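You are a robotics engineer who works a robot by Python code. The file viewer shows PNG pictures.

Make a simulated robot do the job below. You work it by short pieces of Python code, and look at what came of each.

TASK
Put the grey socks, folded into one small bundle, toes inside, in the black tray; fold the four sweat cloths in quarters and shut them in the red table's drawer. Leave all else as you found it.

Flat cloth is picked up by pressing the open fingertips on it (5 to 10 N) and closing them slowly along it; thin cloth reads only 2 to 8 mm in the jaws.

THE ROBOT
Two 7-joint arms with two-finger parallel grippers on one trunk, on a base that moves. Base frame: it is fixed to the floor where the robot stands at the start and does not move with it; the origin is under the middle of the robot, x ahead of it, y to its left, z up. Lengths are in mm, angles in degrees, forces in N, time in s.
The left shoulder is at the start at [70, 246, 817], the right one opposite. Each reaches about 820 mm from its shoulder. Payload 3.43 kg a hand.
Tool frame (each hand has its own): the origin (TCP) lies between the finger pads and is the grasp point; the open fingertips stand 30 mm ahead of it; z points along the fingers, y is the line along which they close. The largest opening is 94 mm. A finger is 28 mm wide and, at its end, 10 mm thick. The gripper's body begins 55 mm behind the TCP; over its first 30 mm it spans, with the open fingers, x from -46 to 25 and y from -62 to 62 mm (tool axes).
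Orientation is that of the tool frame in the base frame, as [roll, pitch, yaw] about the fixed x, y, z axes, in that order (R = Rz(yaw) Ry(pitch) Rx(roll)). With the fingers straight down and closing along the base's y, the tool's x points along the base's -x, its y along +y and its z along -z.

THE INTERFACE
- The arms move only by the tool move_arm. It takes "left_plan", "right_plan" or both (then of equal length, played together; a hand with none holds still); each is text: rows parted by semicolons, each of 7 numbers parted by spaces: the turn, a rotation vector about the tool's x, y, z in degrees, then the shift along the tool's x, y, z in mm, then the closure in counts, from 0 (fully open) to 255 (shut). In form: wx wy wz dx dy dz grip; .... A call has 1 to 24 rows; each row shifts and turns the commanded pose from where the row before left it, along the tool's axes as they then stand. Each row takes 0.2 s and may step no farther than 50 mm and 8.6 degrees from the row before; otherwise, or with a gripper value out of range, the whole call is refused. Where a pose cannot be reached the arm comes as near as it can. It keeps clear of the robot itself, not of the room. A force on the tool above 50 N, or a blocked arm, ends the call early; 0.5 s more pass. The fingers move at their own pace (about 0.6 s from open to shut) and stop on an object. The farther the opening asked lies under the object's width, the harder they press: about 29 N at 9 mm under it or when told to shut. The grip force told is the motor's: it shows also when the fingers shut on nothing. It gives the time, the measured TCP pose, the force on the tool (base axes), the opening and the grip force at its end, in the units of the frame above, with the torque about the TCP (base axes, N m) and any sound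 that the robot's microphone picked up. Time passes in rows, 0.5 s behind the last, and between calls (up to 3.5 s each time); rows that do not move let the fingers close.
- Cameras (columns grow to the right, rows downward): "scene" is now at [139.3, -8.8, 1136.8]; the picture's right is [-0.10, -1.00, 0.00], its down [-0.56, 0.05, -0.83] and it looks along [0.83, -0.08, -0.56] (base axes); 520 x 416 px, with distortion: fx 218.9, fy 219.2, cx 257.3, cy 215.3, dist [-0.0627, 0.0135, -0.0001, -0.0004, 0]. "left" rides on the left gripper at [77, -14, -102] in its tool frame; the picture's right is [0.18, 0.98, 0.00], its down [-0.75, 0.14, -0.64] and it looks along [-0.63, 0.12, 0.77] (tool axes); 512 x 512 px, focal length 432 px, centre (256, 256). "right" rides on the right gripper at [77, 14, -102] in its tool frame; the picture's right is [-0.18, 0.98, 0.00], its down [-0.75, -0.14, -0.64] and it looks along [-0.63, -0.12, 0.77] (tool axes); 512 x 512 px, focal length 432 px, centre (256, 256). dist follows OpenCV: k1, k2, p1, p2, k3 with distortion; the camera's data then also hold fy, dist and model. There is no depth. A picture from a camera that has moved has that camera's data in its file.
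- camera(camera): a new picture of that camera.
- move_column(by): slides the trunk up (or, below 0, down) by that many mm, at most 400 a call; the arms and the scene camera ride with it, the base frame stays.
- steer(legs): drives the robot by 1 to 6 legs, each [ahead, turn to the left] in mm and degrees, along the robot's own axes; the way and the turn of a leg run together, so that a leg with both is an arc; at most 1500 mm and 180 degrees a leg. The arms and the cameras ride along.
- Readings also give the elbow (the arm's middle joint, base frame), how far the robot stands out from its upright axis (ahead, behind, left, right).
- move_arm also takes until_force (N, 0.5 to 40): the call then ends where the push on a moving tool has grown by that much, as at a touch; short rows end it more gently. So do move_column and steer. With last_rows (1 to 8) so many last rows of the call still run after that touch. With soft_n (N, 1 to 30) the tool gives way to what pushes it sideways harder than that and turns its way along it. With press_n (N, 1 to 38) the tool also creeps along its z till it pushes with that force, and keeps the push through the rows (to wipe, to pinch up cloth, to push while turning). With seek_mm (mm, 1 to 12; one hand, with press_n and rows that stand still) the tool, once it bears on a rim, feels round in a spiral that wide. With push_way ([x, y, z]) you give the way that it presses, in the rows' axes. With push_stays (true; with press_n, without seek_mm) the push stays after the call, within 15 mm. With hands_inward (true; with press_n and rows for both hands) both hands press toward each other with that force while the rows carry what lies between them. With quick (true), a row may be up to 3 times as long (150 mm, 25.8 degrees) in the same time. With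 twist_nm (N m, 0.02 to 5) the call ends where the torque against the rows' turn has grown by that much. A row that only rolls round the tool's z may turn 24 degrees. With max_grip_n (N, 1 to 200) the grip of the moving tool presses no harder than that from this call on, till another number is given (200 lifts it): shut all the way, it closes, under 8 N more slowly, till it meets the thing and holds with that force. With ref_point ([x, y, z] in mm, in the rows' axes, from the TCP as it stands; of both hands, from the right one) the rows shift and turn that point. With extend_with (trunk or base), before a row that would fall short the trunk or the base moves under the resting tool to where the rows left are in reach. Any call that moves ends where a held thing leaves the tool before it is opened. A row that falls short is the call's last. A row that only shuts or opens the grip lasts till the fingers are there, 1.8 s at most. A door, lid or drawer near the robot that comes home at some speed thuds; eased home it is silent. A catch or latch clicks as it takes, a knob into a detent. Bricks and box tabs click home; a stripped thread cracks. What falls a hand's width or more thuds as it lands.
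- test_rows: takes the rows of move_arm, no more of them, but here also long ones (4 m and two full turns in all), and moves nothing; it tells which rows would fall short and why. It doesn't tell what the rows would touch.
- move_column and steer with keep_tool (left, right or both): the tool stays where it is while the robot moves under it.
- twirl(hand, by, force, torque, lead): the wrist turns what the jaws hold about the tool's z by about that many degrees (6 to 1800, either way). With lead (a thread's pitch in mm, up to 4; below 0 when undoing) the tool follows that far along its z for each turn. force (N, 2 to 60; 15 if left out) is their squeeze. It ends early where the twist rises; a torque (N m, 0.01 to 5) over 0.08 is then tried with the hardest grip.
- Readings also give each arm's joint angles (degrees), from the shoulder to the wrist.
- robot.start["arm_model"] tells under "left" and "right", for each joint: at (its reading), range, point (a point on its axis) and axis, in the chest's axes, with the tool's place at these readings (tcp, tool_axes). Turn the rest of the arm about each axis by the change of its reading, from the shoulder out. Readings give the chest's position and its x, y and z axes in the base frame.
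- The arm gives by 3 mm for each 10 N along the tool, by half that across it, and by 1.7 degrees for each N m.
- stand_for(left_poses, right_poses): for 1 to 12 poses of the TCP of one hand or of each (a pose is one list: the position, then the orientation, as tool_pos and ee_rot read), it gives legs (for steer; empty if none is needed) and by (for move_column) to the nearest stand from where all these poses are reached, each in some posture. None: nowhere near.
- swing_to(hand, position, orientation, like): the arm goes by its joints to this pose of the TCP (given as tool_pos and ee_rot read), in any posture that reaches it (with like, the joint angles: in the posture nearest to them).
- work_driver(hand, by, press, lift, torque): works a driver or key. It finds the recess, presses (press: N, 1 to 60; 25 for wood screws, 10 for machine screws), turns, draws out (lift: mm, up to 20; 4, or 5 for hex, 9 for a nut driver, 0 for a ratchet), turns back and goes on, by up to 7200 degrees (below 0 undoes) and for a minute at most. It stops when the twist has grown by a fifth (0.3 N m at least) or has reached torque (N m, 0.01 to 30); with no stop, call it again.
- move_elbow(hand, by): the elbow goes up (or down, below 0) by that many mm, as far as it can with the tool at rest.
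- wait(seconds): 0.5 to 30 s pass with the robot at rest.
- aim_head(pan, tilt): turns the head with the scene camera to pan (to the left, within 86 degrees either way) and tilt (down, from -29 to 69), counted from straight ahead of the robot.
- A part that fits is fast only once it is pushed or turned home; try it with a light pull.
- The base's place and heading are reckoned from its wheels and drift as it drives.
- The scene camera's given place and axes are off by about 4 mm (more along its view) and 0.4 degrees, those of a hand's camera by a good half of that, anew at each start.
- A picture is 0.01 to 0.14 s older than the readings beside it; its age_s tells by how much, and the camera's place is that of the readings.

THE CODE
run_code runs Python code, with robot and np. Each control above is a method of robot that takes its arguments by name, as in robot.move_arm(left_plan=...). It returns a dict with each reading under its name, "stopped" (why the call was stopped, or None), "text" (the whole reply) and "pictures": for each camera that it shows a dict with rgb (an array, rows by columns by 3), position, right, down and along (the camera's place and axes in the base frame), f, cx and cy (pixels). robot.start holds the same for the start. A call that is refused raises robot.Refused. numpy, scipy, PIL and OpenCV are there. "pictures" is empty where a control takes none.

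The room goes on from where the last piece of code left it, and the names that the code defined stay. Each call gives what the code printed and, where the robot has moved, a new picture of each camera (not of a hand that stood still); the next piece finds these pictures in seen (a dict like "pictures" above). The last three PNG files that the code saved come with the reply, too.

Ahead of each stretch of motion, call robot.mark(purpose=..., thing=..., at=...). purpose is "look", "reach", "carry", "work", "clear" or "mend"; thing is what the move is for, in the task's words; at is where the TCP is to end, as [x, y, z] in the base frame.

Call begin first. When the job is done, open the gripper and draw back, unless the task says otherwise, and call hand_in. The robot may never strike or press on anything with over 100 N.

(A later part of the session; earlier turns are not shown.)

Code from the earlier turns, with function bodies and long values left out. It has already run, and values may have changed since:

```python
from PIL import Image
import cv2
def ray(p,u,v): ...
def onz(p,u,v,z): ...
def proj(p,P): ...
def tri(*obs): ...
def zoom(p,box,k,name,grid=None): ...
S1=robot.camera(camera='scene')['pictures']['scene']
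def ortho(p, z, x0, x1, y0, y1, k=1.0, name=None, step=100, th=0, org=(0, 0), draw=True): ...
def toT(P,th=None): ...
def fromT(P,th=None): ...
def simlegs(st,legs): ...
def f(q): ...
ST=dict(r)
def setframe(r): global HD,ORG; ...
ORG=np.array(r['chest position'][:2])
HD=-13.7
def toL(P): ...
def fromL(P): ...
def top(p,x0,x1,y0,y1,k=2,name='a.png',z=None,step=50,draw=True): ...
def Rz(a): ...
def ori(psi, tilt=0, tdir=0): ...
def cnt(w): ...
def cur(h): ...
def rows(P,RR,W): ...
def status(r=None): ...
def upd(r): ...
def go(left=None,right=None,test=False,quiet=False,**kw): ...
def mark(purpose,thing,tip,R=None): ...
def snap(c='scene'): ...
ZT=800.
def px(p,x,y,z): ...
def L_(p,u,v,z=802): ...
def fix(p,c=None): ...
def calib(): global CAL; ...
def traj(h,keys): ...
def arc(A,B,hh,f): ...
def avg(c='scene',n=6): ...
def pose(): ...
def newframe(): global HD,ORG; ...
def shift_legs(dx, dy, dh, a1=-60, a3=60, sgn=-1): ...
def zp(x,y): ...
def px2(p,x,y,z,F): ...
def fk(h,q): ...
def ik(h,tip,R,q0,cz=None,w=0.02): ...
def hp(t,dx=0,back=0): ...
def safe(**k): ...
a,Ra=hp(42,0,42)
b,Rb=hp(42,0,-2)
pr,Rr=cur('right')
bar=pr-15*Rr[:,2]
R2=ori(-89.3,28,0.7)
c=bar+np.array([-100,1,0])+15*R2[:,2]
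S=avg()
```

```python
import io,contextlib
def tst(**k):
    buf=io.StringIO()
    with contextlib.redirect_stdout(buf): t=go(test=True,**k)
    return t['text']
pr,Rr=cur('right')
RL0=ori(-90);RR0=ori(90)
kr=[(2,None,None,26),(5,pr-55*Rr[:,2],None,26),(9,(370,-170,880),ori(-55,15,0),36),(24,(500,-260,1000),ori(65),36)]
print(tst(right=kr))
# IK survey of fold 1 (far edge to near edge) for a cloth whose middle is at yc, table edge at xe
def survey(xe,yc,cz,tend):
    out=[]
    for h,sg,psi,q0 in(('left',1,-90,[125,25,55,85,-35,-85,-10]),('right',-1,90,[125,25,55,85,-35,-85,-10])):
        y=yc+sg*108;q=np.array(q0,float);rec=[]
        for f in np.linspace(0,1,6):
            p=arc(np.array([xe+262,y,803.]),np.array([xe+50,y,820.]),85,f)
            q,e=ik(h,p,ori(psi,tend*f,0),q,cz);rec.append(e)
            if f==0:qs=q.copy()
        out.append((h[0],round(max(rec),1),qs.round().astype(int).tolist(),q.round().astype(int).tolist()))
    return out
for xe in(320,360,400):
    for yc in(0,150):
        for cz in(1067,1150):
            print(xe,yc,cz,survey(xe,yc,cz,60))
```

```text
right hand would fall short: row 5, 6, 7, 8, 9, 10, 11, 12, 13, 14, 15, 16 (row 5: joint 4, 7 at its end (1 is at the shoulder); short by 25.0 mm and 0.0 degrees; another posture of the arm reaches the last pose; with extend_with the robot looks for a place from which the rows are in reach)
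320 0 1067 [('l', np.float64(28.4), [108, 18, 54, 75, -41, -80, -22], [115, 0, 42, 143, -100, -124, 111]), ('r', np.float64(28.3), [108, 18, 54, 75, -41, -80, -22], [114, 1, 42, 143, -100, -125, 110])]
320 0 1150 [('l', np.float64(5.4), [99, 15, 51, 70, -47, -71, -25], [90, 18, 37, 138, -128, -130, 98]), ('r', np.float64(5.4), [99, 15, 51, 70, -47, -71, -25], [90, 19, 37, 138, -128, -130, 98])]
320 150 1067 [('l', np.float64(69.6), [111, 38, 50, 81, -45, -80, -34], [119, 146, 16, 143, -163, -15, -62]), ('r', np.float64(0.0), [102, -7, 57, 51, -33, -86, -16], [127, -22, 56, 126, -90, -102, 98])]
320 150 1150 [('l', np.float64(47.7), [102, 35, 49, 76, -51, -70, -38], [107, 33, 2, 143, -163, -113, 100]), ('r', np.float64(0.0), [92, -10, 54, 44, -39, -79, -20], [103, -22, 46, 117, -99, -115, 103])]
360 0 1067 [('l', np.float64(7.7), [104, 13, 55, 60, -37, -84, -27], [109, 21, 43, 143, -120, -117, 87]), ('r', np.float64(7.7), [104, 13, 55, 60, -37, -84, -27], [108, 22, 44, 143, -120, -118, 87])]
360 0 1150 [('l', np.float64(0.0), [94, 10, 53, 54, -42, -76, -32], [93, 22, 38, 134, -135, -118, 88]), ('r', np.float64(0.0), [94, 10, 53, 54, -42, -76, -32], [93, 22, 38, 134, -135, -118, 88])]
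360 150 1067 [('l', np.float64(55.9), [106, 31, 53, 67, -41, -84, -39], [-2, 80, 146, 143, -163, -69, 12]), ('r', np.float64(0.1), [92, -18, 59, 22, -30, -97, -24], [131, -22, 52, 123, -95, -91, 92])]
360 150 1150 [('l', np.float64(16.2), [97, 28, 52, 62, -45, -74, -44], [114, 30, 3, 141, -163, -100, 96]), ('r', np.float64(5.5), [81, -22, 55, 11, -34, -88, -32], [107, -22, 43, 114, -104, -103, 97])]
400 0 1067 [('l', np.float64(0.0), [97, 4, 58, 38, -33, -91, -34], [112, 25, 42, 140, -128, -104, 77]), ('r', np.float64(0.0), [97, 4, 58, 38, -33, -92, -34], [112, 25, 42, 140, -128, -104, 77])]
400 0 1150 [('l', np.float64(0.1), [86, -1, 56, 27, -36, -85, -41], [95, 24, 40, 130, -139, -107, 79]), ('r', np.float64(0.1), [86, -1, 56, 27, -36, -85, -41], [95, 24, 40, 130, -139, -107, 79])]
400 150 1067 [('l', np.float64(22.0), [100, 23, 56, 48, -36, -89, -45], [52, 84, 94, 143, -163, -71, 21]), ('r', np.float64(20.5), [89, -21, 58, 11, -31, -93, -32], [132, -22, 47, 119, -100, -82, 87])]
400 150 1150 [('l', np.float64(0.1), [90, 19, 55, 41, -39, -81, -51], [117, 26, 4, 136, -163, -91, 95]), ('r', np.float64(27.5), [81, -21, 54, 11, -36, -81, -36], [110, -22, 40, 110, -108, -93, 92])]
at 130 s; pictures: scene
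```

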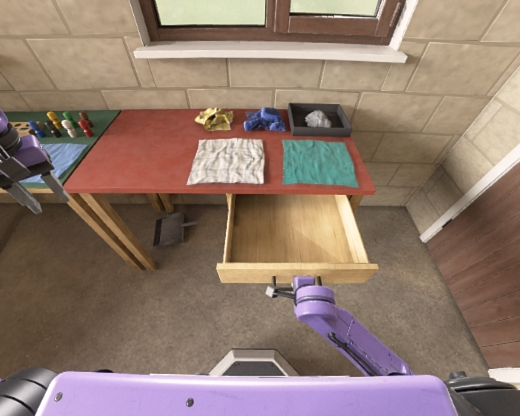

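```python
for k2,k3 in(((pr-30*Rr[:,2],ori(-85,18,0)),((365,-175,850),ori(-55,5,0))),((pr-30*Rr[:,2],ori(-80,14,0)),((380,-190,860),ori(-45,0,0)))):
    kr=[(2,None,None,26),(5,k2[0],k2[1],26),(10,k3[0],k3[1],36),(24,(500,-260,1000),ori(60),36)]
    print(tst(right=kr))
def survey(xe,yc,cz,tend,th=0):
    out=[];Q=Rz(-th)
    for h,sg,psi in(('left',1,-90),('right',-1,90)):
        y=yc+sg*108;q=np.array([110,20,55,70,-40,-80,-25],float);rec=[]
        for f in np.linspace(0,1,6):
            p=arc(np.array([xe+262,y,803.]),np.array([xe+50,y,820.]),85,f)
            q,e=ik(h,Q@p,Q@ori(psi,tend*f,0),q,cz);rec.append(e)
            if f==0:qs=q.copy()
        out.append('%s err %.0f j4 %d..%d j2 %d..%d j5 %d wrist %s'%(h[0],max(rec),qs[3],q[3],qs[1],q[1],q[4],fk(h,q)[2][5].round()))
    return out
for xe in(320,345,370):
    for th in(0,16):
        for cz in(1120,1180):
            print(xe,th,cz,survey(xe,152,cz,45,th))
```

```text
right hand would fall short: row 5, 6, 7, 8, 9, 10, 12, 13, 14, 15, 16, 17, 18, 19, 20, 21, 22, 23, 24 (row 5: joint 3, 7 at its end (1 is at the shoulder); short by 7.0 mm and 2.0 degrees; another posture of the arm reaches the last pose; with extend_with the robot looks for a place from which the rows are in reach)
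right hand would fall short: row 5, 6, 7, 8, 9, 10, 13, 14, 15, 16, 17, 18, 19, 20, 21, 22, 23, 24 (row 5: joint 3, 7 at its end (1 is at the shoulder); short by 10.0 mm and 4.0 degrees; another posture of the arm reaches the last pose; with extend_with the robot looks for a place from which the rows are in reach)
320 0 1120 ['l err 50 j4 78..143 j2 36..90 j5 -163 wrist [ 250.  285. -176.]', 'r err 0 j4 46..122 j2 -8..-22 j5 -95 wrist [ 214.   44. -144.]']
320 0 1180 ['l err 20 j4 73..143 j2 33..24 j5 -163 wrist [ 216.  260. -209.]', 'r err 0 j4 38..115 j2 -12..-22 j5 -102 wrist [ 214.   44. -204.]']
320 16 1120 ['l err 0 j4 50..142 j2 7..58 j5 -148 wrist [ 278.  191. -144.]', 'r err 0 j4 76..132 j2 17..-19 j5 -90 wrist [ 218.  -17. -144.]']
320 16 1180 ['l err 0 j4 42..134 j2 3..54 j5 -159 wrist [ 278.  191. -204.]', 'r err 0 j4 71..125 j2 15..-22 j5 -96 wrist [ 218.  -17. -204.]']
345 0 1120 ['l err 32 j4 69..143 j2 32..86 j5 -152 wrist [ 269.  268. -159.]', 'r err 0 j4 30..119 j2 -14..-22 j5 -97 wrist [ 239.   44. -144.]']
345 0 1180 ['l err 1 j4 64..141 j2 29..25 j5 -163 wrist [ 239.  259. -204.]', 'r err 2 j4 11..113 j2 -22..-22 j5 -104 wrist [ 239.   44. -204.]']
345 16 1120 ['l err 0 j4 33..138 j2 0..55 j5 -145 wrist [ 302.  184. -144.]', 'r err 0 j4 69..130 j2 16..-14 j5 -93 wrist [ 242.  -24. -144.]']
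345 16 1180 ['l err 1 j4 13..130 j2 -9..51 j5 -156 wrist [ 302.  184. -204.]', 'r err 0 j4 63..123 j2 13..-16 j5 -100 wrist [ 242.  -24. -204.]']
370 0 1120 ['l err 12 j4 60..143 j2 28..83 j5 -149 wrist [ 276.  262. -149.]', 'r err 8 j4 11..117 j2 -21..-20 j5 -99 wrist [ 264.   44. -144.]']
370 0 1180 ['l err 0 j4 53..137 j2 25..74 j5 -163 wrist [ 265.  260. -204.]', 'r err 16 j4 10..110 j2 -21..-22 j5 -105 wrist [ 264.   44. -204.]']
370 16 1120 ['l err 228 j4 11..2 j2 -10..-12 j5 -41 wrist [ 665.   93. -113.]', 'r err 0 j4 60..128 j2 13..-8 j5 -97 wrist [ 266.  -31. -144.]']
370 16 1180 ['l err 219 j4 10..2 j2 -10..-11 j5 -43 wrist [ 651.  108. -186.]', 'r err 0 j4 54..122 j2 11..-11 j5 -103 wrist [ 266.  -31. -204.]']
at 130 s; pictures: scene
```

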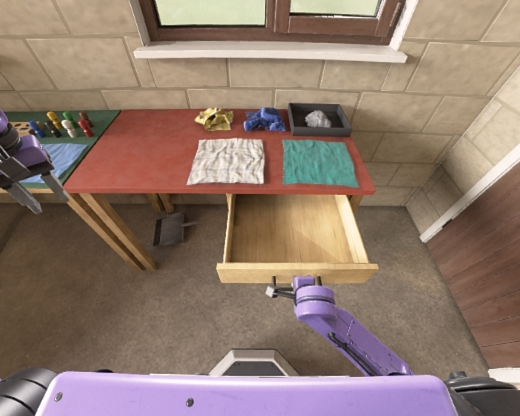

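```python
pr,Rr=cur('right')
mark("clear","red table's drawer",pr+[-5,0,85],Rr)
r=safe(right=[(3,pr-5*Rr[:,1],None,33)])
r=robot.move_column(by=85);upd(r);status()
q0=np.array(ST['right_joint angles'])
q1,e=ik('right',(500,-250,1010),ori(90),np.array([115,40,60,100,-35,-100,-10.]));print(q1,e)
for f in np.linspace(0,1,9):
    p,Rt,pts=fk('right',q0+(q1-q0)*f);print(p+[0,0,1152],np.round(Rt[:,2],2).tolist(),pts[3]+[0,0,1152])
```

```text
left tip [ 409.3  419.9 1030.5] z [-0.0, 0.08, -1.0] y [-0.64, 0.76, 0.06] F [ 0.2 -0.3 -0.3] w 40.2 gf 0.0 q [128.1, 80.8, 79.4, 108.0, -12.3, -156.5, 135.4] elb [ 132.1  527.5 1109. ]
right tip [ 354.9 -130.7  697.1] z [0.47, -0.0, -0.88] y [0.88, 0.01, 0.47] F [ 0.9 -0.1  0.9] w 32.7 gf 0.0 q [-10.9, 31.3, 141.3, 138.8, -148.5, -110.5, 172.9] elb [  43.7 -381.2  810. ]
t 131.3 stopped None chest [  -0.6   -0.1 1066.8]
TEXT ["right joints allow a turn about the tool's z of: [10.0, -360.0]"]
left tip [ 408.9  420.3 1114.7] z [-0.0, 0.08, -1.0] y [-0.64, 0.76, 0.06] F [ 0.5 -0.   0.7] w 40.2 gf 0.0 q [127.2, 81.1, 80.0, 108.2, -12.8, -156.2, 135.0] elb [ 131.1  527.3 1194. ]
right tip [ 354.9 -130.4  782. ] z [0.47, 0.0, -0.88] y [0.88, 0.01, 0.47] F [ 0.2 -1.2 -0.1] w 32.7 gf 0.1 q [-11.4, 30.8, 141.6, 138.5, -149.2, -110.0, 172.2] elb [  41.2 -378.6  896. ]
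t 132.7 stopped None chest [  -0.9   -0.1 1153.3]
[ 123.    53.2   62.   102.8  -39.3 -103.1  -13.7] 0.0027158393561138978
[ 355.9 -130.5  780.6] [0.47, -0.0, -0.88] [  41.7 -378.8  894.5]
[372.6 -80.4 788.3] [0.42, 0.13, -0.9] [ 113.4 -388.2  901.7]
[384.  -59.3 792.7] [0.35, 0.16, -0.92] [ 178.1 -397.9  928.4]
[398.9 -66.1 797.5] [0.27, 0.12, -0.96] [ 230.6 -408.   971.2]
[420.6 -94.6 810.2] [0.2, 0.03, -0.98] [ 267.4 -418.5 1025.3]
[ 446.2 -135.6  837.1] [0.13, -0.06, -0.99] [ 286.2 -429.3 1085.4]
[ 470.6 -179.6  880.6] [0.06, -0.12, -0.99] [ 286.8 -440.3 1145.7]
[ 489.2 -219.1  938.8] [0.01, -0.1, -1.0] [ 270.6 -451.4 1200.9]
[ 500.  -250.  1008.7] [-0.0, -0.0, -1.0] [ 240.5 -462.5 1246.4]
at 133 s; pictures: scene, right, left
```

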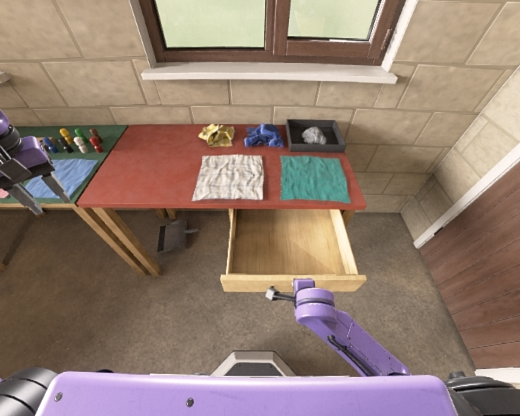

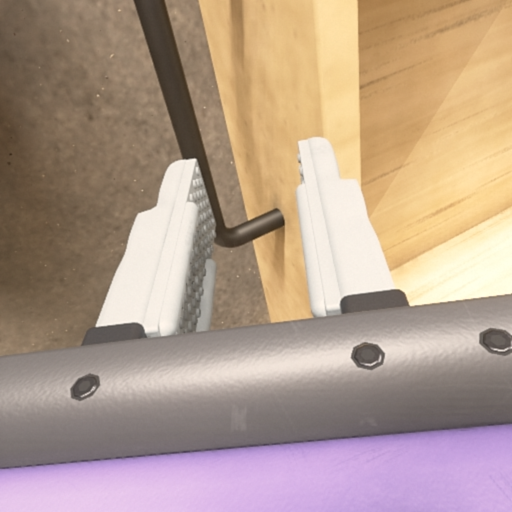

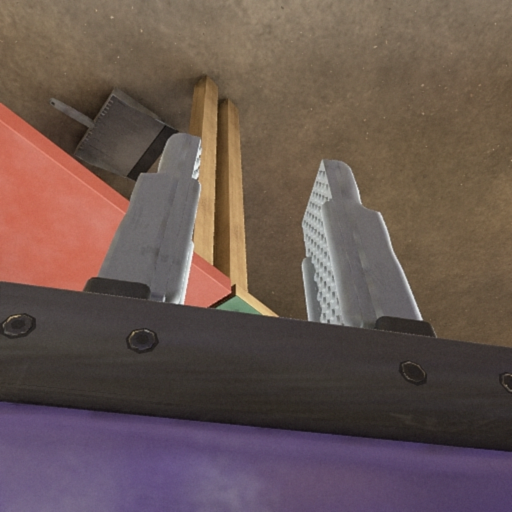

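```python
kr=[(6,(400,-120,840),ori(-48,18,10),36),(14,(460,-180,930),ori(12,6,0),36),(24,(500,-260,1010),RR0,36)]
kl=[(24,(500,260,1010),RL0,36)]
txt=tst(right=kr,left=kl);print(txt)
mark("reach","sweat cloths",(500,-260,1010))
if 'every row' in txt: r=go(right=kr,left=kl)
```

```text
every row is in reach
left tip [ 500.1  259.  1011.2] z [0.01, 0.0, -1.0] y [1.0, -0.0, 0.01] F [ 0.2 -0.4 -0.3] w 37.3 gf 0.1 q [88.8, 56.8, 104.2, 102.8, -41.6, -129.1, 2.4] elb [ 252.   472.9 1155. ]
right tip [ 498.6 -260.8 1010.7] z [0.0, -0.0, -1.0] y [-1.0, 0.0, -0.0] F [ 0.1  0.  -0.6] w 35.9 gf 0.0 q [79.2, 55.3, 116.0, 103.0, -39.9, -137.9, 8.4] elb [ 255.1 -469.6 1129. ]
t 138.1 stopped None chest [  -0.5   -0.1 1151.4]
TEXT ["left joints allow a turn about the tool's z of: [200.0, -260.0]", "right joints allow a turn about the tool's z of: [180.0, -200.0]"]
at 138 s; pictures: scene, right, left
```

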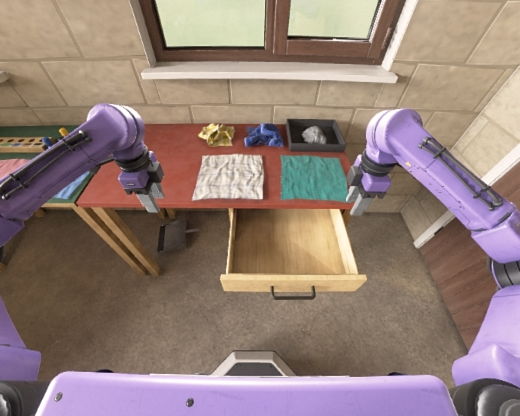

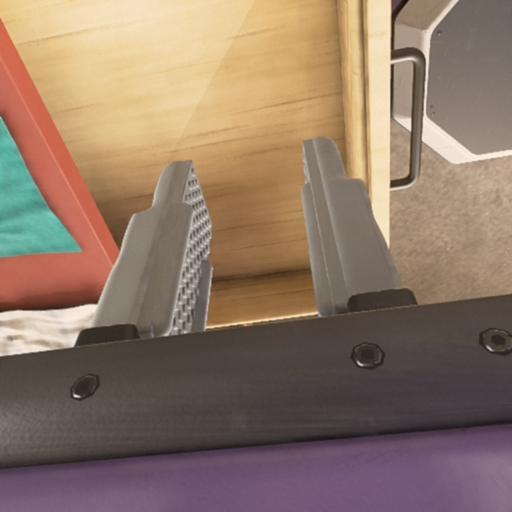

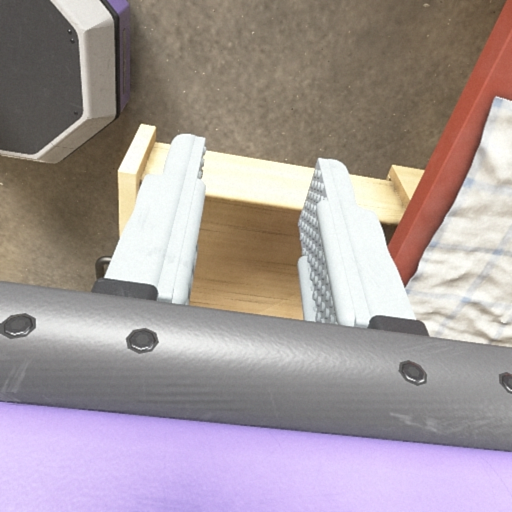

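```python
S1f=fix(S1)
print('bench leg',toL(onz(S1f,92,201,0)),'green left leg',toL(onz(S1f,118,231,0)))
zoom(S1,(0,100,160,240),8,'a.png')
legs=[[float(a),float(b)] for a,b in shift_legs(330,1660,-13,a1=120,a3=150,sgn=1)];print(legs)
```

```text
bench leg [ 879.2 2764.4    0. ] green left leg [ 736.7 1836.6    0. ]
[[120.0, 84.6], [1515.4, 0.0], [150.0, -97.6]]
at 138 s; pictures: a.png
```

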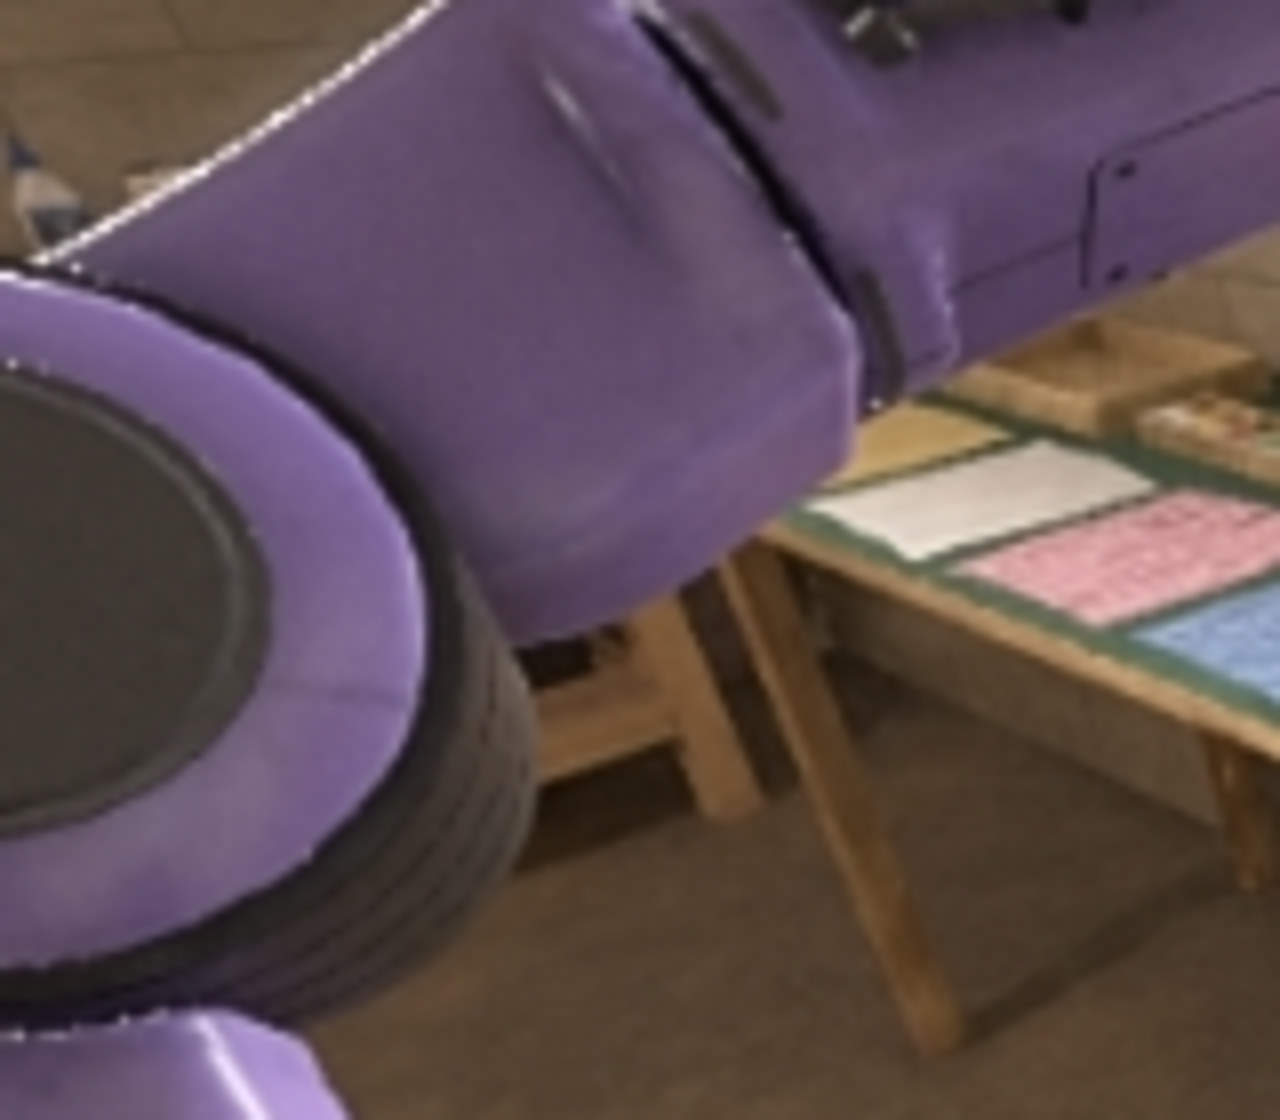

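```python
F3=(ORG.copy(),HD)
l=shift_legs(260,1680,-13,a1=40,a3=150,sgn=1)
legs=[[float(l[0][0]),float(l[0][1])],[800.,0.],[float(l[1][0])-800,0.],[float(l[2][0]),float(l[2][1])]];print(legs)
mark("reach","sweat cloths",(920,1400,ZT+5))
r=robot.steer(legs=legs);upd(r);print(r['stopped'])
print('new place in old frame',toL(r['chest position']));newframe();print(HD)
S13=avg();top(S13,200,1000,-450,650,1.5,'a.png',z=802);
```

```text
[[40.0, 85.4], [800.0, 0.0], [782.3, 0.0], [150.0, -98.4]]
None
new place in old frame [ 298.  1647.8 1151.4]
-26.360058207353113
at 154 s; pictures: scene, right, left, a.png
```

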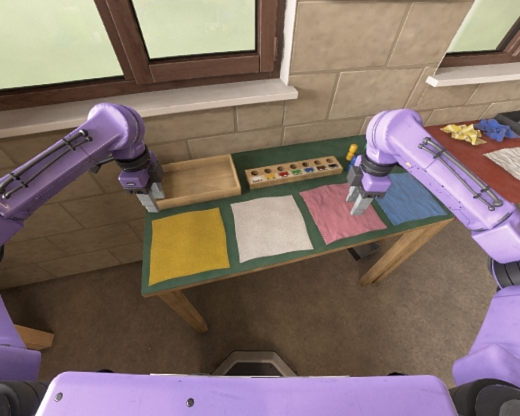

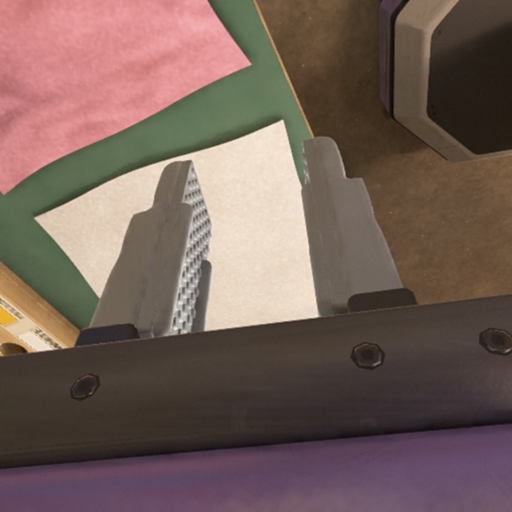

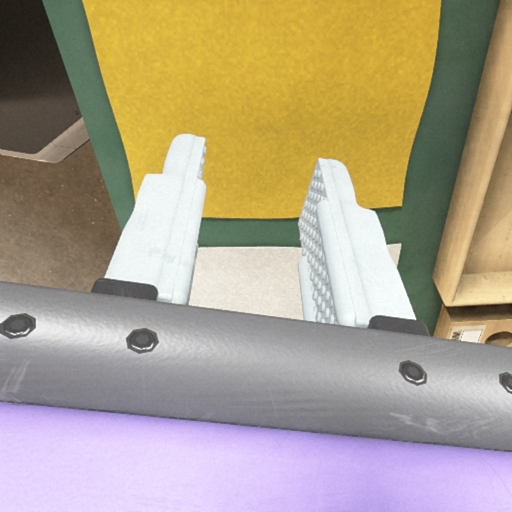

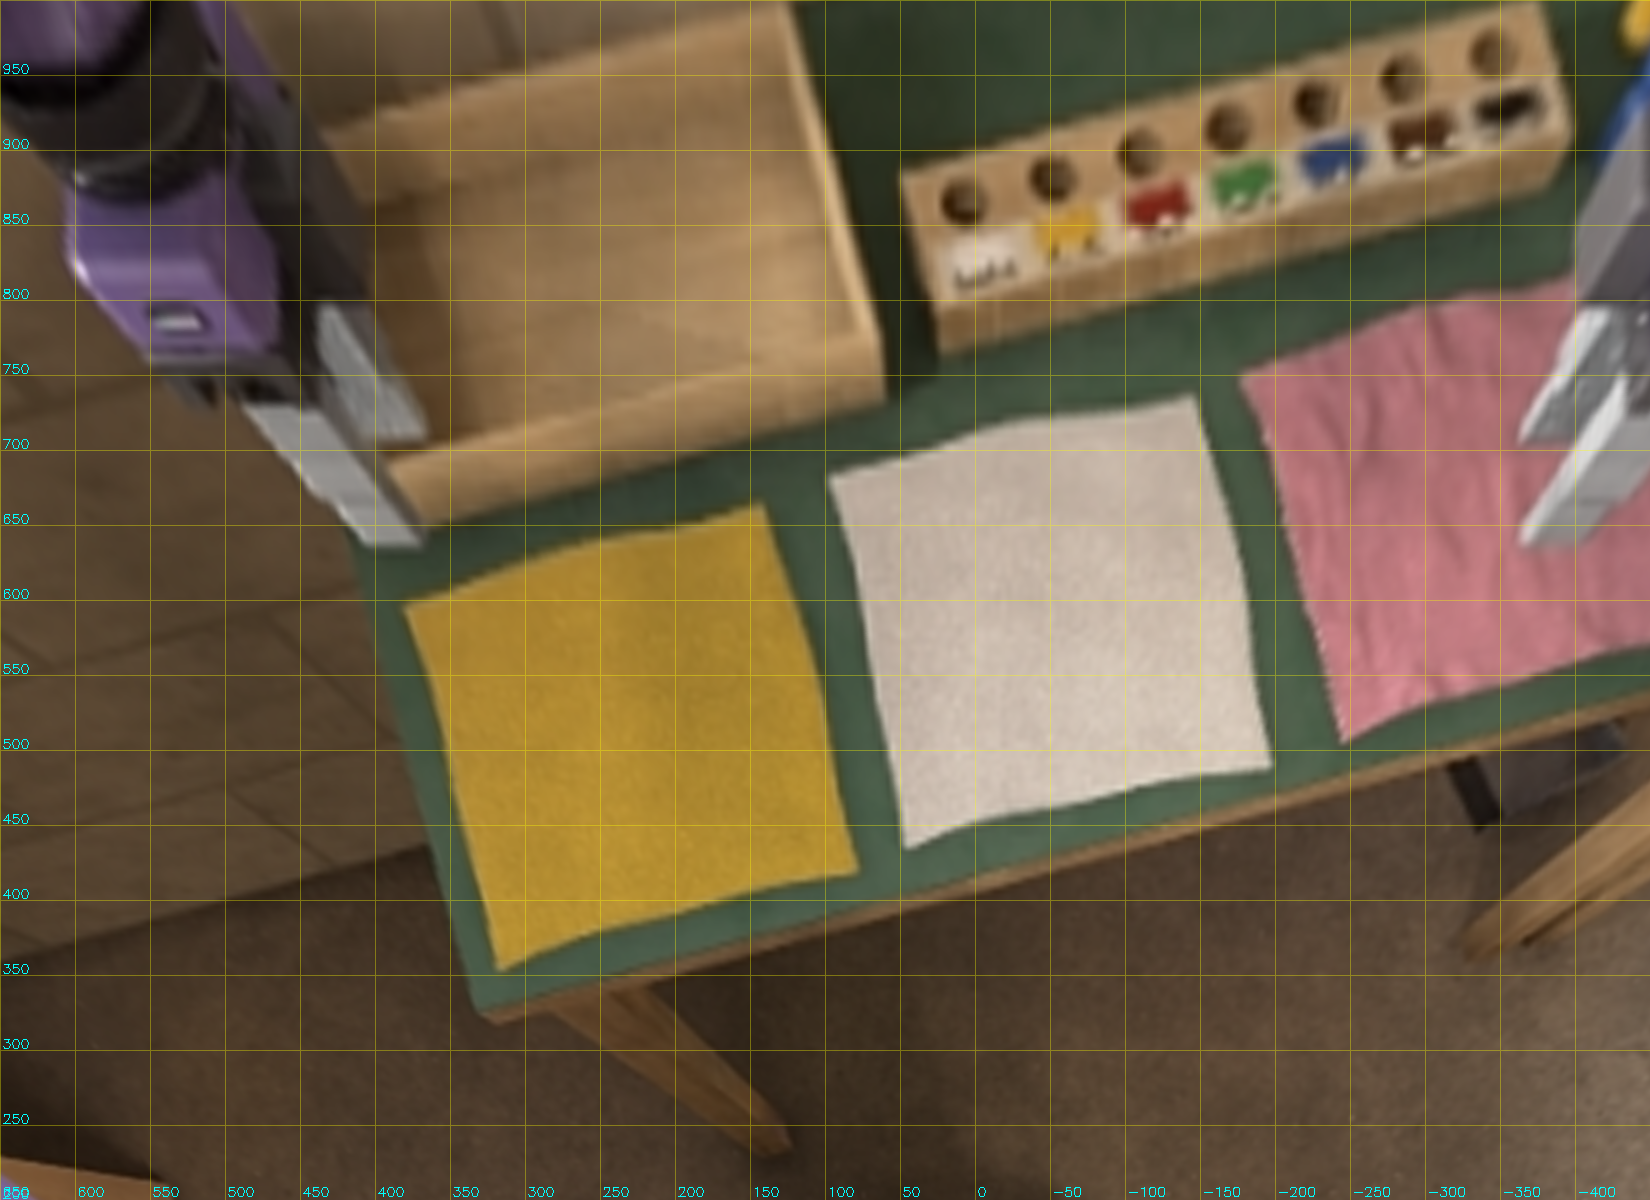

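```python
L13=avg('left',3);R13=avg('right',3)
for n,p,uv,g in(('w near R',R13,(285,120),(488,-198)),('w far R',R13,(35,217),(737,-146)),('w far L',L13,(401,243),(683,97)),('y far R',L13,(403,206),(665,141)),('pink near L',R13,(251,64),(505,-245))):
    X,e=tri((p,*uv),(S13,*px(S13,*g,802)));print(n,toL(X),e,L_(p,*uv,803))
def fold1(FL,FR,NL,NR,ins=22,tend=45):
    # far corners, near corners (xy) -> grasp and end data for both hands
    FL,FR,NL,NR=[np.array(v,float)[:2] for v in(FL,FR,NL,NR)]
    a=(FL-FR)/np.linalg.norm(FL-FR);b=(NL-NR)/np.linalg.norm(NL-NR)
    th0=np.degrees(np.arctan2(-a[0],a[1]));th1=np.degrees(np.arctan2(-b[0],b[1]))
    n0=np.array([a[1],-a[0]]);n1=np.array([b[1],-b[0]])
    return dict(th0=th0,th1=th1,n0=np.r_[n0,0],n1=np.r_[n1,0],
        left=(np.r_[FL-ins*a,0],np.r_[NL-ins*b,0],-90),right=(np.r_[FR+ins*a,0],np.r_[NR+ins*b,0],90))
for fw in(70,85):
    sh=np.array([fw,0]);D=fold1(*[np.array(v)-sh for v in((683,97),(737,-146),(433,47),(488,-198))])
    K={}
    for h in('left','right'):
        A,B,psi=D[h];A=A-25*D['n0']+[0,0,804];B=B+30*D['n1']+[0,0,818]
        K[h]=[(6,A+[0,0,50],ori(psi+D['th0']),30),(8,A,None,30)]+[(8+int(16*f),arc(A,B,80,f),ori(psi+D['th1'],45*f,D['th1']),0) for f in(.25,.5,.75,1)]
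    print(fw,D['th0'],D['th1'],tst(**K))
```

```text
w near R [ 487.6 -196.5  804.8] [1.2, 1.2] [ 488.5 -195.   803. ]
w far R [ 736.1 -145.8  803. ] [0.1, 0.1] [ 736.2 -145.7  803. ]
w far L [679.9  97.5 801.9] [2.5, 2.5] [676.5 100.  803. ]
y far R [662.5 141.  803. ] [1.3, 1.3] [661.1 141.8 803. ]
pink near L [ 505.7 -243.7  803.3] [1.7, 1.7] [ 507.  -242.5  803. ]
70 12.528807709151511 12.65255650055797 every row is in reach
85 12.528807709151511 12.65255650055797 every row is in reach
at 154 s; pictures: scene
```

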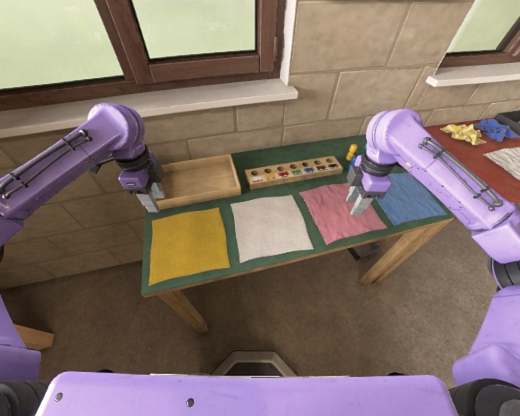

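```python
r=robot.steer(legs=[[80,0]]);upd(r);print(r['stopped'],toL(r['chest position']));newframe()
def seg(p,c,half=190,z=803,k=2,tol=None):
    im=top(p,c[0]-half,c[0]+half,c[1]-half,c[1]+half,k,None,z=z,draw=False)
    lab=cv2.cvtColor(cv2.GaussianBlur(im,(5,5),0),cv2.COLOR_RGB2LAB).astype(float)
    H=im.shape[0];ref=np.median(lab[H//2-20:H//2+20,H//2-20:H//2+20].reshape(-1,3),0)
    hsv=cv2.cvtColor(im,cv2.COLOR_RGB2HSV);g=(hsv[...,0]>45)&(hsv[...,0]<85)&(hsv[...,1]>40)
    tab=np.median(lab[g],0);w=np.array([.5,1,1]);d=(ref-tab)*w
    s=(((lab-tab)*w)@d)/(d@d);off=np.linalg.norm((lab-tab)*w-s[...,None]*d,axis=-1)
    m=((s>.5)&(off<(tol or 22))).astype(np.uint8);m=cv2.morphologyEx(m,cv2.MORPH_OPEN,np.ones((3,3),np.uint8))
    n,l=cv2.connectedComponents(m);m=(l==l[H//2,H//2]).astype(np.uint8)
    cs=max(cv2.findContours(m,cv2.RETR_EXTERNAL,cv2.CHAIN_APPROX_NONE)[0],key=len)[:,0,:]
    return np.stack([c[0]+half-(cs[:,1]+.5)/k,c[1]+half-(cs[:,0]+.5)/k],-1)
def corners(C,th):
    Q=C@Rz(th)[:2,:2]
    return [C[np.argmax(Q@np.array(d))] for d in((1,1),(1,-1),(-1,1),(-1,-1))]   # FL FR NL NR
S14=avg();CW=corners(seg(S14,(505,-50)),13);print(CW)
top(S14,300,750,-300,200,2.5,'a.png',z=803,step=20);
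```

```text
None [  78.4   -0.2 1151.4]
[array([601.8,  95.8]), array([ 655.2, -145.8]), array([355.2,  44.2]), array([ 409.2, -197.2])]
at 156 s; pictures: scene, right, left, a.png
```

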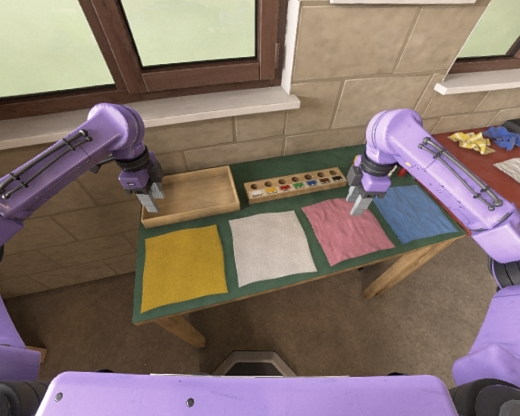

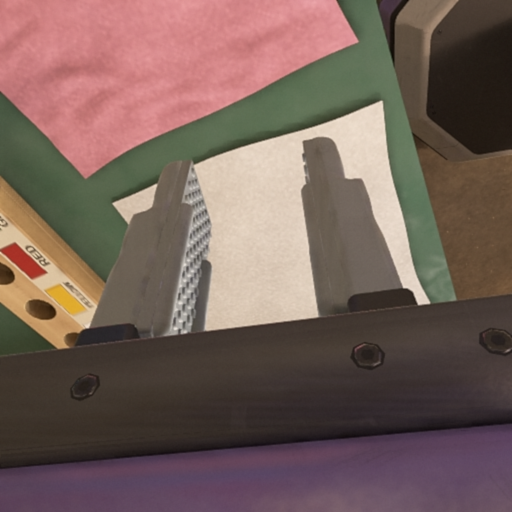

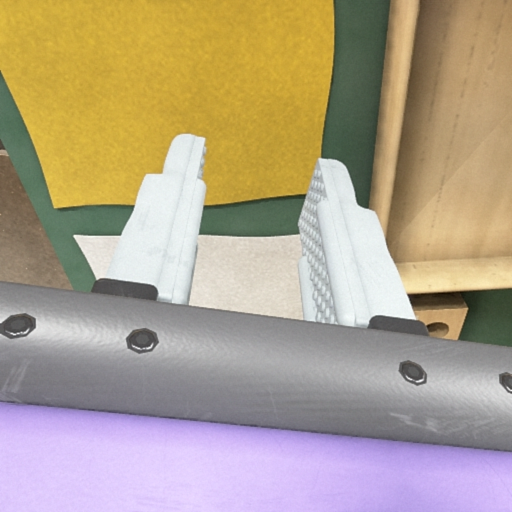

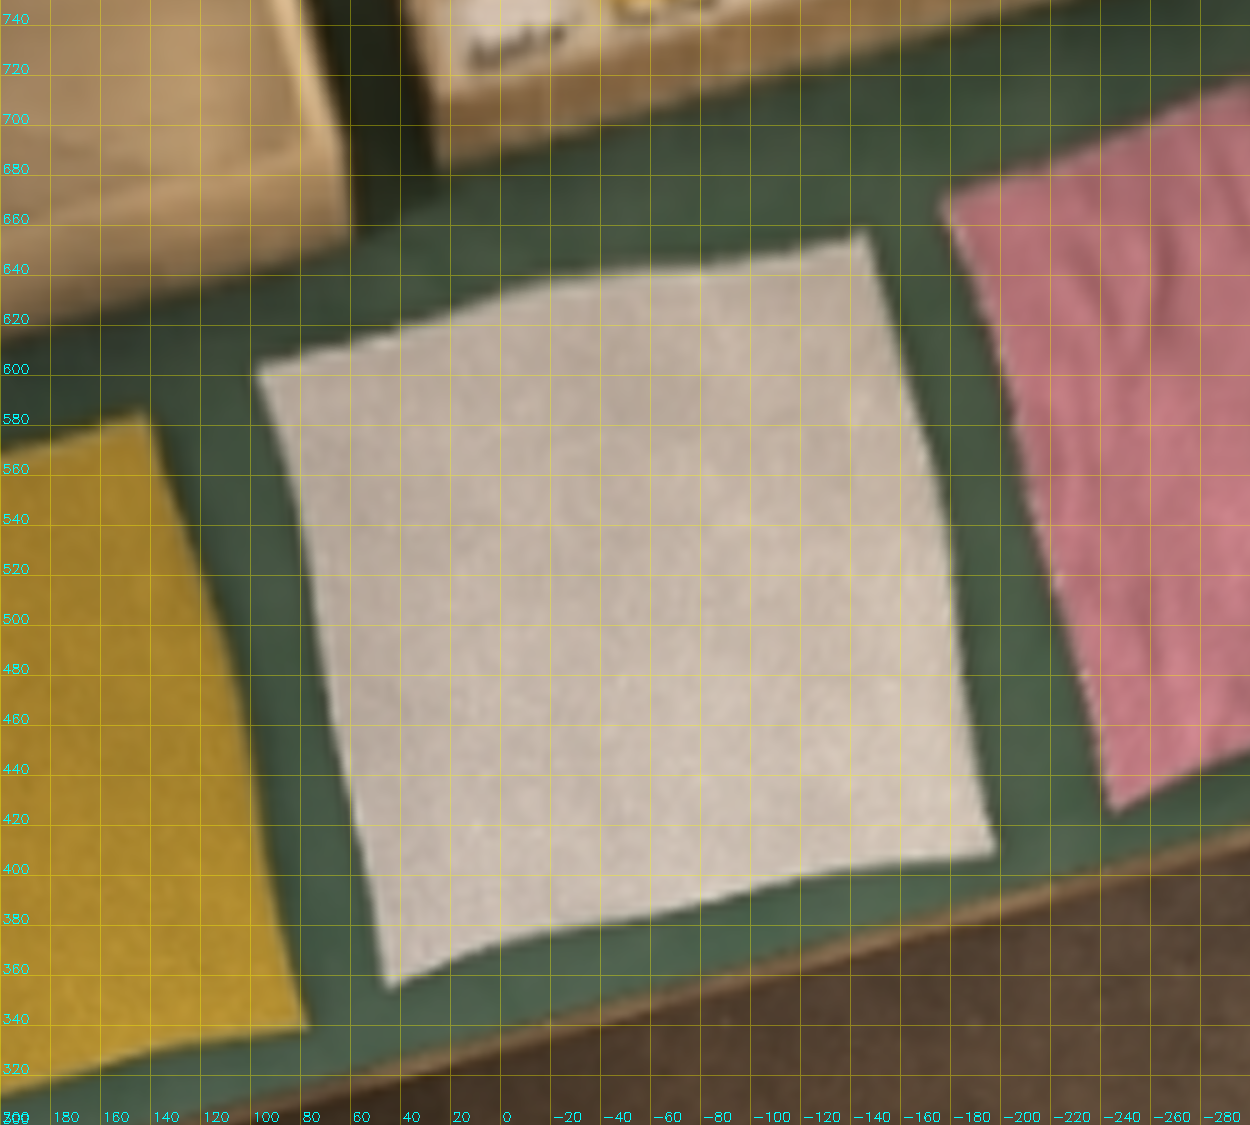

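```python
W0=38.;EDGE=5.
D=fold1(*CW,ins=24)
def gpose(D,h): 
    A,B,psi=D[h];return A-(EDGE+W0/2)*D['n0'],ori(psi+D['th0'])
K={h:[(9,gpose(D,h)[0]+[0,0,848],gpose(D,h)[1],W0)] for h in('left','right')}
mark("reach","white sweat cloth",gpose(D,'left')[0]+[0,0,803])
r=safe(**K)
def cornercheck(D,half=60):
    ims=[]
    for h in('left','right'):
        p=avg(h,2);c=D[h][0]
        x0=int(c[0]/10)*10-half;y0=int(c[1]/10)*10-half
        im=top(p,x0,x0+2*half,y0,y0+2*half,6,None,z=803,step=20)
        A,R=gpose(D,h)
        for s in(1,-1):
            q=np.array([A+R[:,1]*s*(W0/2+a)+R[:,0]*b for a,b in((0,-14),(0,14),(10,14),(10,-14))])
            cv2.polylines(im,[np.stack([(y0+2*half-q[:,1])*6,(x0+2*half-q[:,0])*6],-1).astype(np.int32)],True,(255,0,0),1)
        ims.append(im)
    Image.fromarray(np.hstack(ims)).save('a.png')
cornercheck(D)
```

```text
left tip [584.5  66.8 847.3] z [0.0, 0.01, -1.0] y [0.98, 0.22, 0.0] F [0.1 0.  0.4] w 37.3 gf 0.1 q [76.1, 17.4, 97.2, 68.4, -69.8, -106.7, 6.8] elb [ 348.4  304.9 1087. ]
right tip [ 627.8 -127.3  846.9] z [0.0, -0.0, -1.0] y [-0.98, -0.21, -0.0] F [-0.7  0.  -0.2] w 38.9 gf 0.0 q [67.2, 15.7, 117.7, 57.8, -80.9, -116.7, -27.8] elb [ 340.6 -299.3 1053. ]
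t 158.5 stopped None chest [   1.4   -0.1 1151.7]
TEXT ["left joints allow a turn about the tool's z of: [180.0, -170.0]", "right joints allow a turn about the tool's z of: [200.0, -140.0]"]
at 159 s; pictures: scene, right, left, a.png
```

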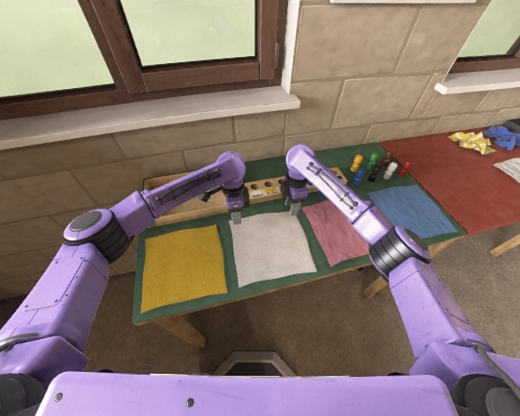

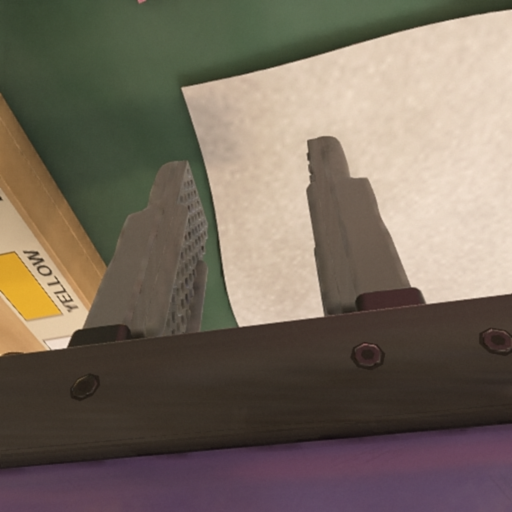

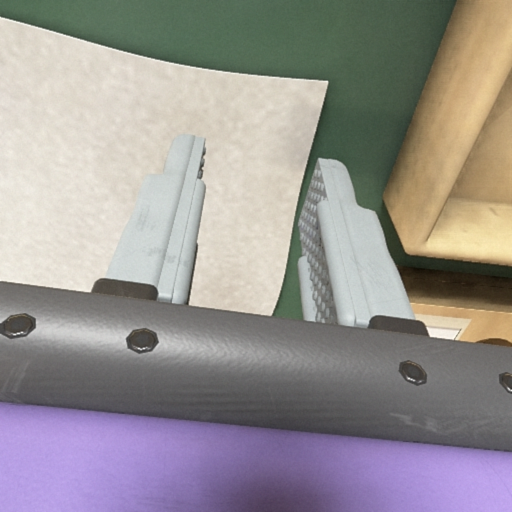

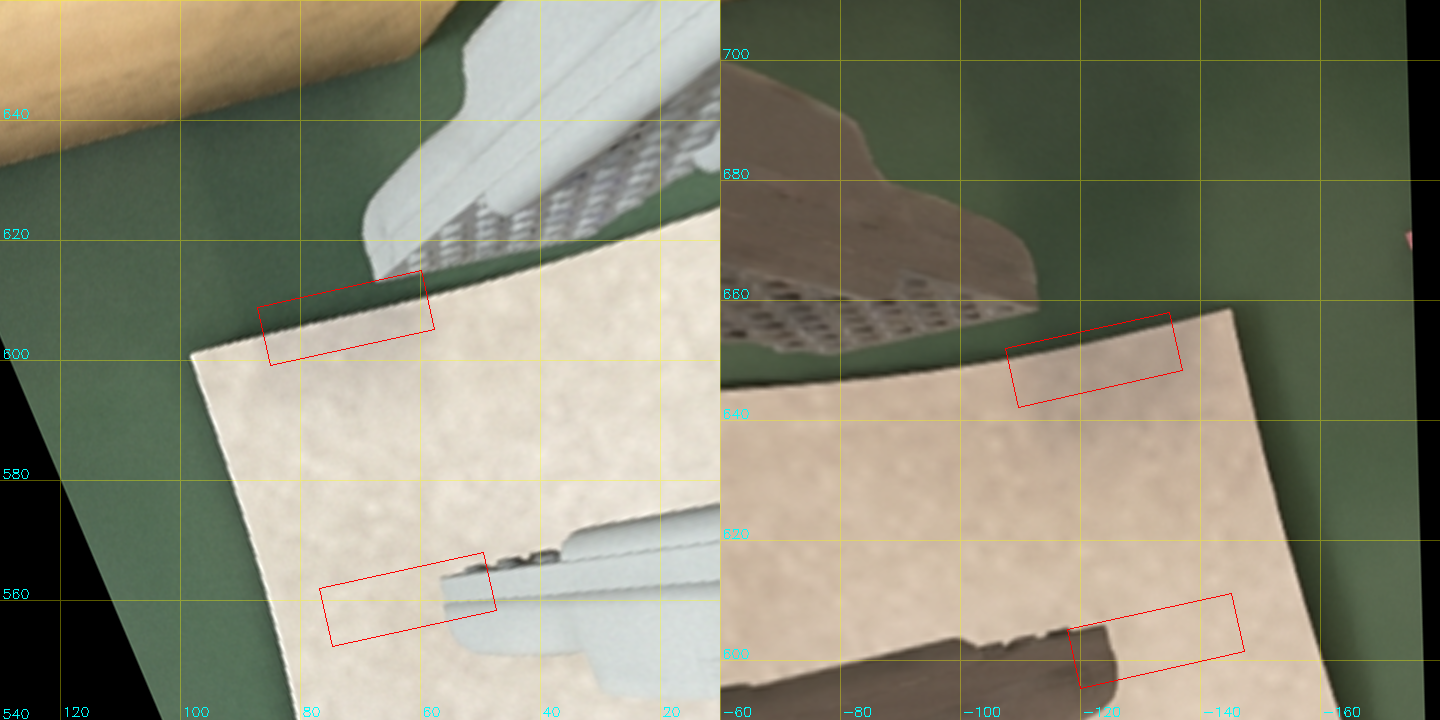

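```python
def pinch2(D,off={'left':0,'right':0},z0=808,purpose="work",thing="sweat cloth"):
    K={h:[(4,gpose(D,h)[0]+off[h]*D['n0']+[0,0,z0],gpose(D,h)[1],W0)] for h in('left','right')}
    go(quiet=True,**K)
    K={}
    for h in('left','right'):
        p,R=cur(h);K[h]=[(3,p,None,W0),(10,p-(W0/2-1.5)*D['n0'],None,0),(12,None,None,0)]
    mark(purpose,thing,K['left'][1][1])
    return go(press_n=7,**K)
r=pinch2(D,{'left':0,'right':3},thing="white sweat cloth")
```

```text
left tip [569.5  64.3 800. ] z [0.0, -0.0, -1.0] y [0.98, 0.21, 0.0] F [7.9 0.9 7.6] w 0.0 gf 22.5 q [71.7, 18.2, 95.3, 70.2, -75.3, -100.5, 5.5] elb [ 342.2  308.5 1065. ]
right tip [ 614.7 -129.6  801.4] z [0.0, 0.0, -1.0] y [-0.98, -0.22, -0.01] F [6.8 1.1 7.3] w 0.0 gf 21.3 q [62.4, 17.7, 116.3, 60.6, -85.3, -110.3, -30.6] elb [ 329.8 -309.1 1032. ]
t 162.6 stopped None chest [   1.8    0.4 1151.4]
TEXT ["left joints allow a turn about the tool's z of: [180.0, -170.0]", "right joints allow a turn about the tool's z of: [200.0, -140.0]"]
at 163 s; pictures: scene, right, left
```

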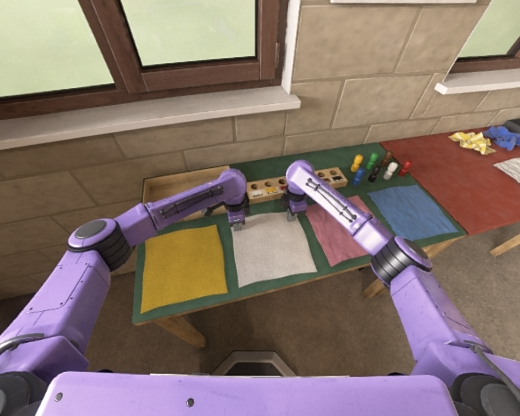

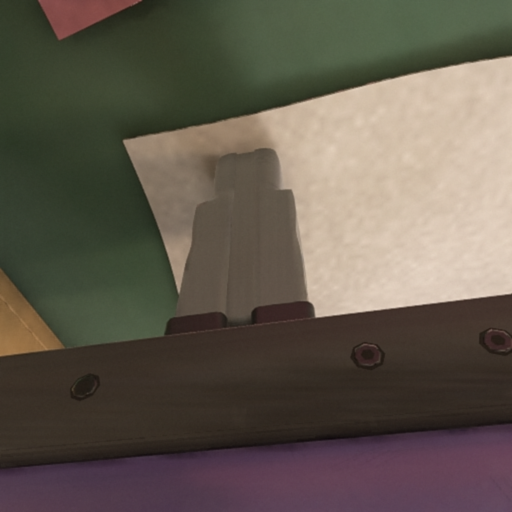

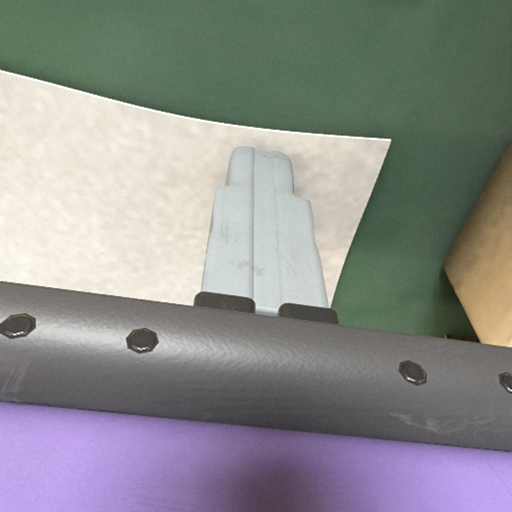

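```python
L15=avg('left',3);R15=avg('right',3)
print('left corner now',[L_(L15,391,139.5,z) for z in(799,801,803)])
print('right corner now',[L_(R15,123,141,z) for z in(799,801,803)])
print('tri R',[toL(tri((R15,123,141),(R13,35,217))[0])])
zoom(L15,(150,90,420,260),5,'a.png');zoom(R15,(100,70,370,240),5,'b.png')
print('pink corner',L_(R15,58,40,803))
```

```text
left corner now [array([601.8,  97.3, 799. ]), array([600.8,  97.9, 801. ]), array([599.9,  98.5, 803. ])]
right corner now [array([ 659.5, -143.1,  799. ]), array([ 658.8, -144.1,  801. ]), array([ 658.2, -145. ,  803. ])]
tri R [array([ 658.5, -145. ,  802.1])]
pink corner [ 671.4 -174.5  803. ]
at 163 s; pictures: a.png, b.png
```

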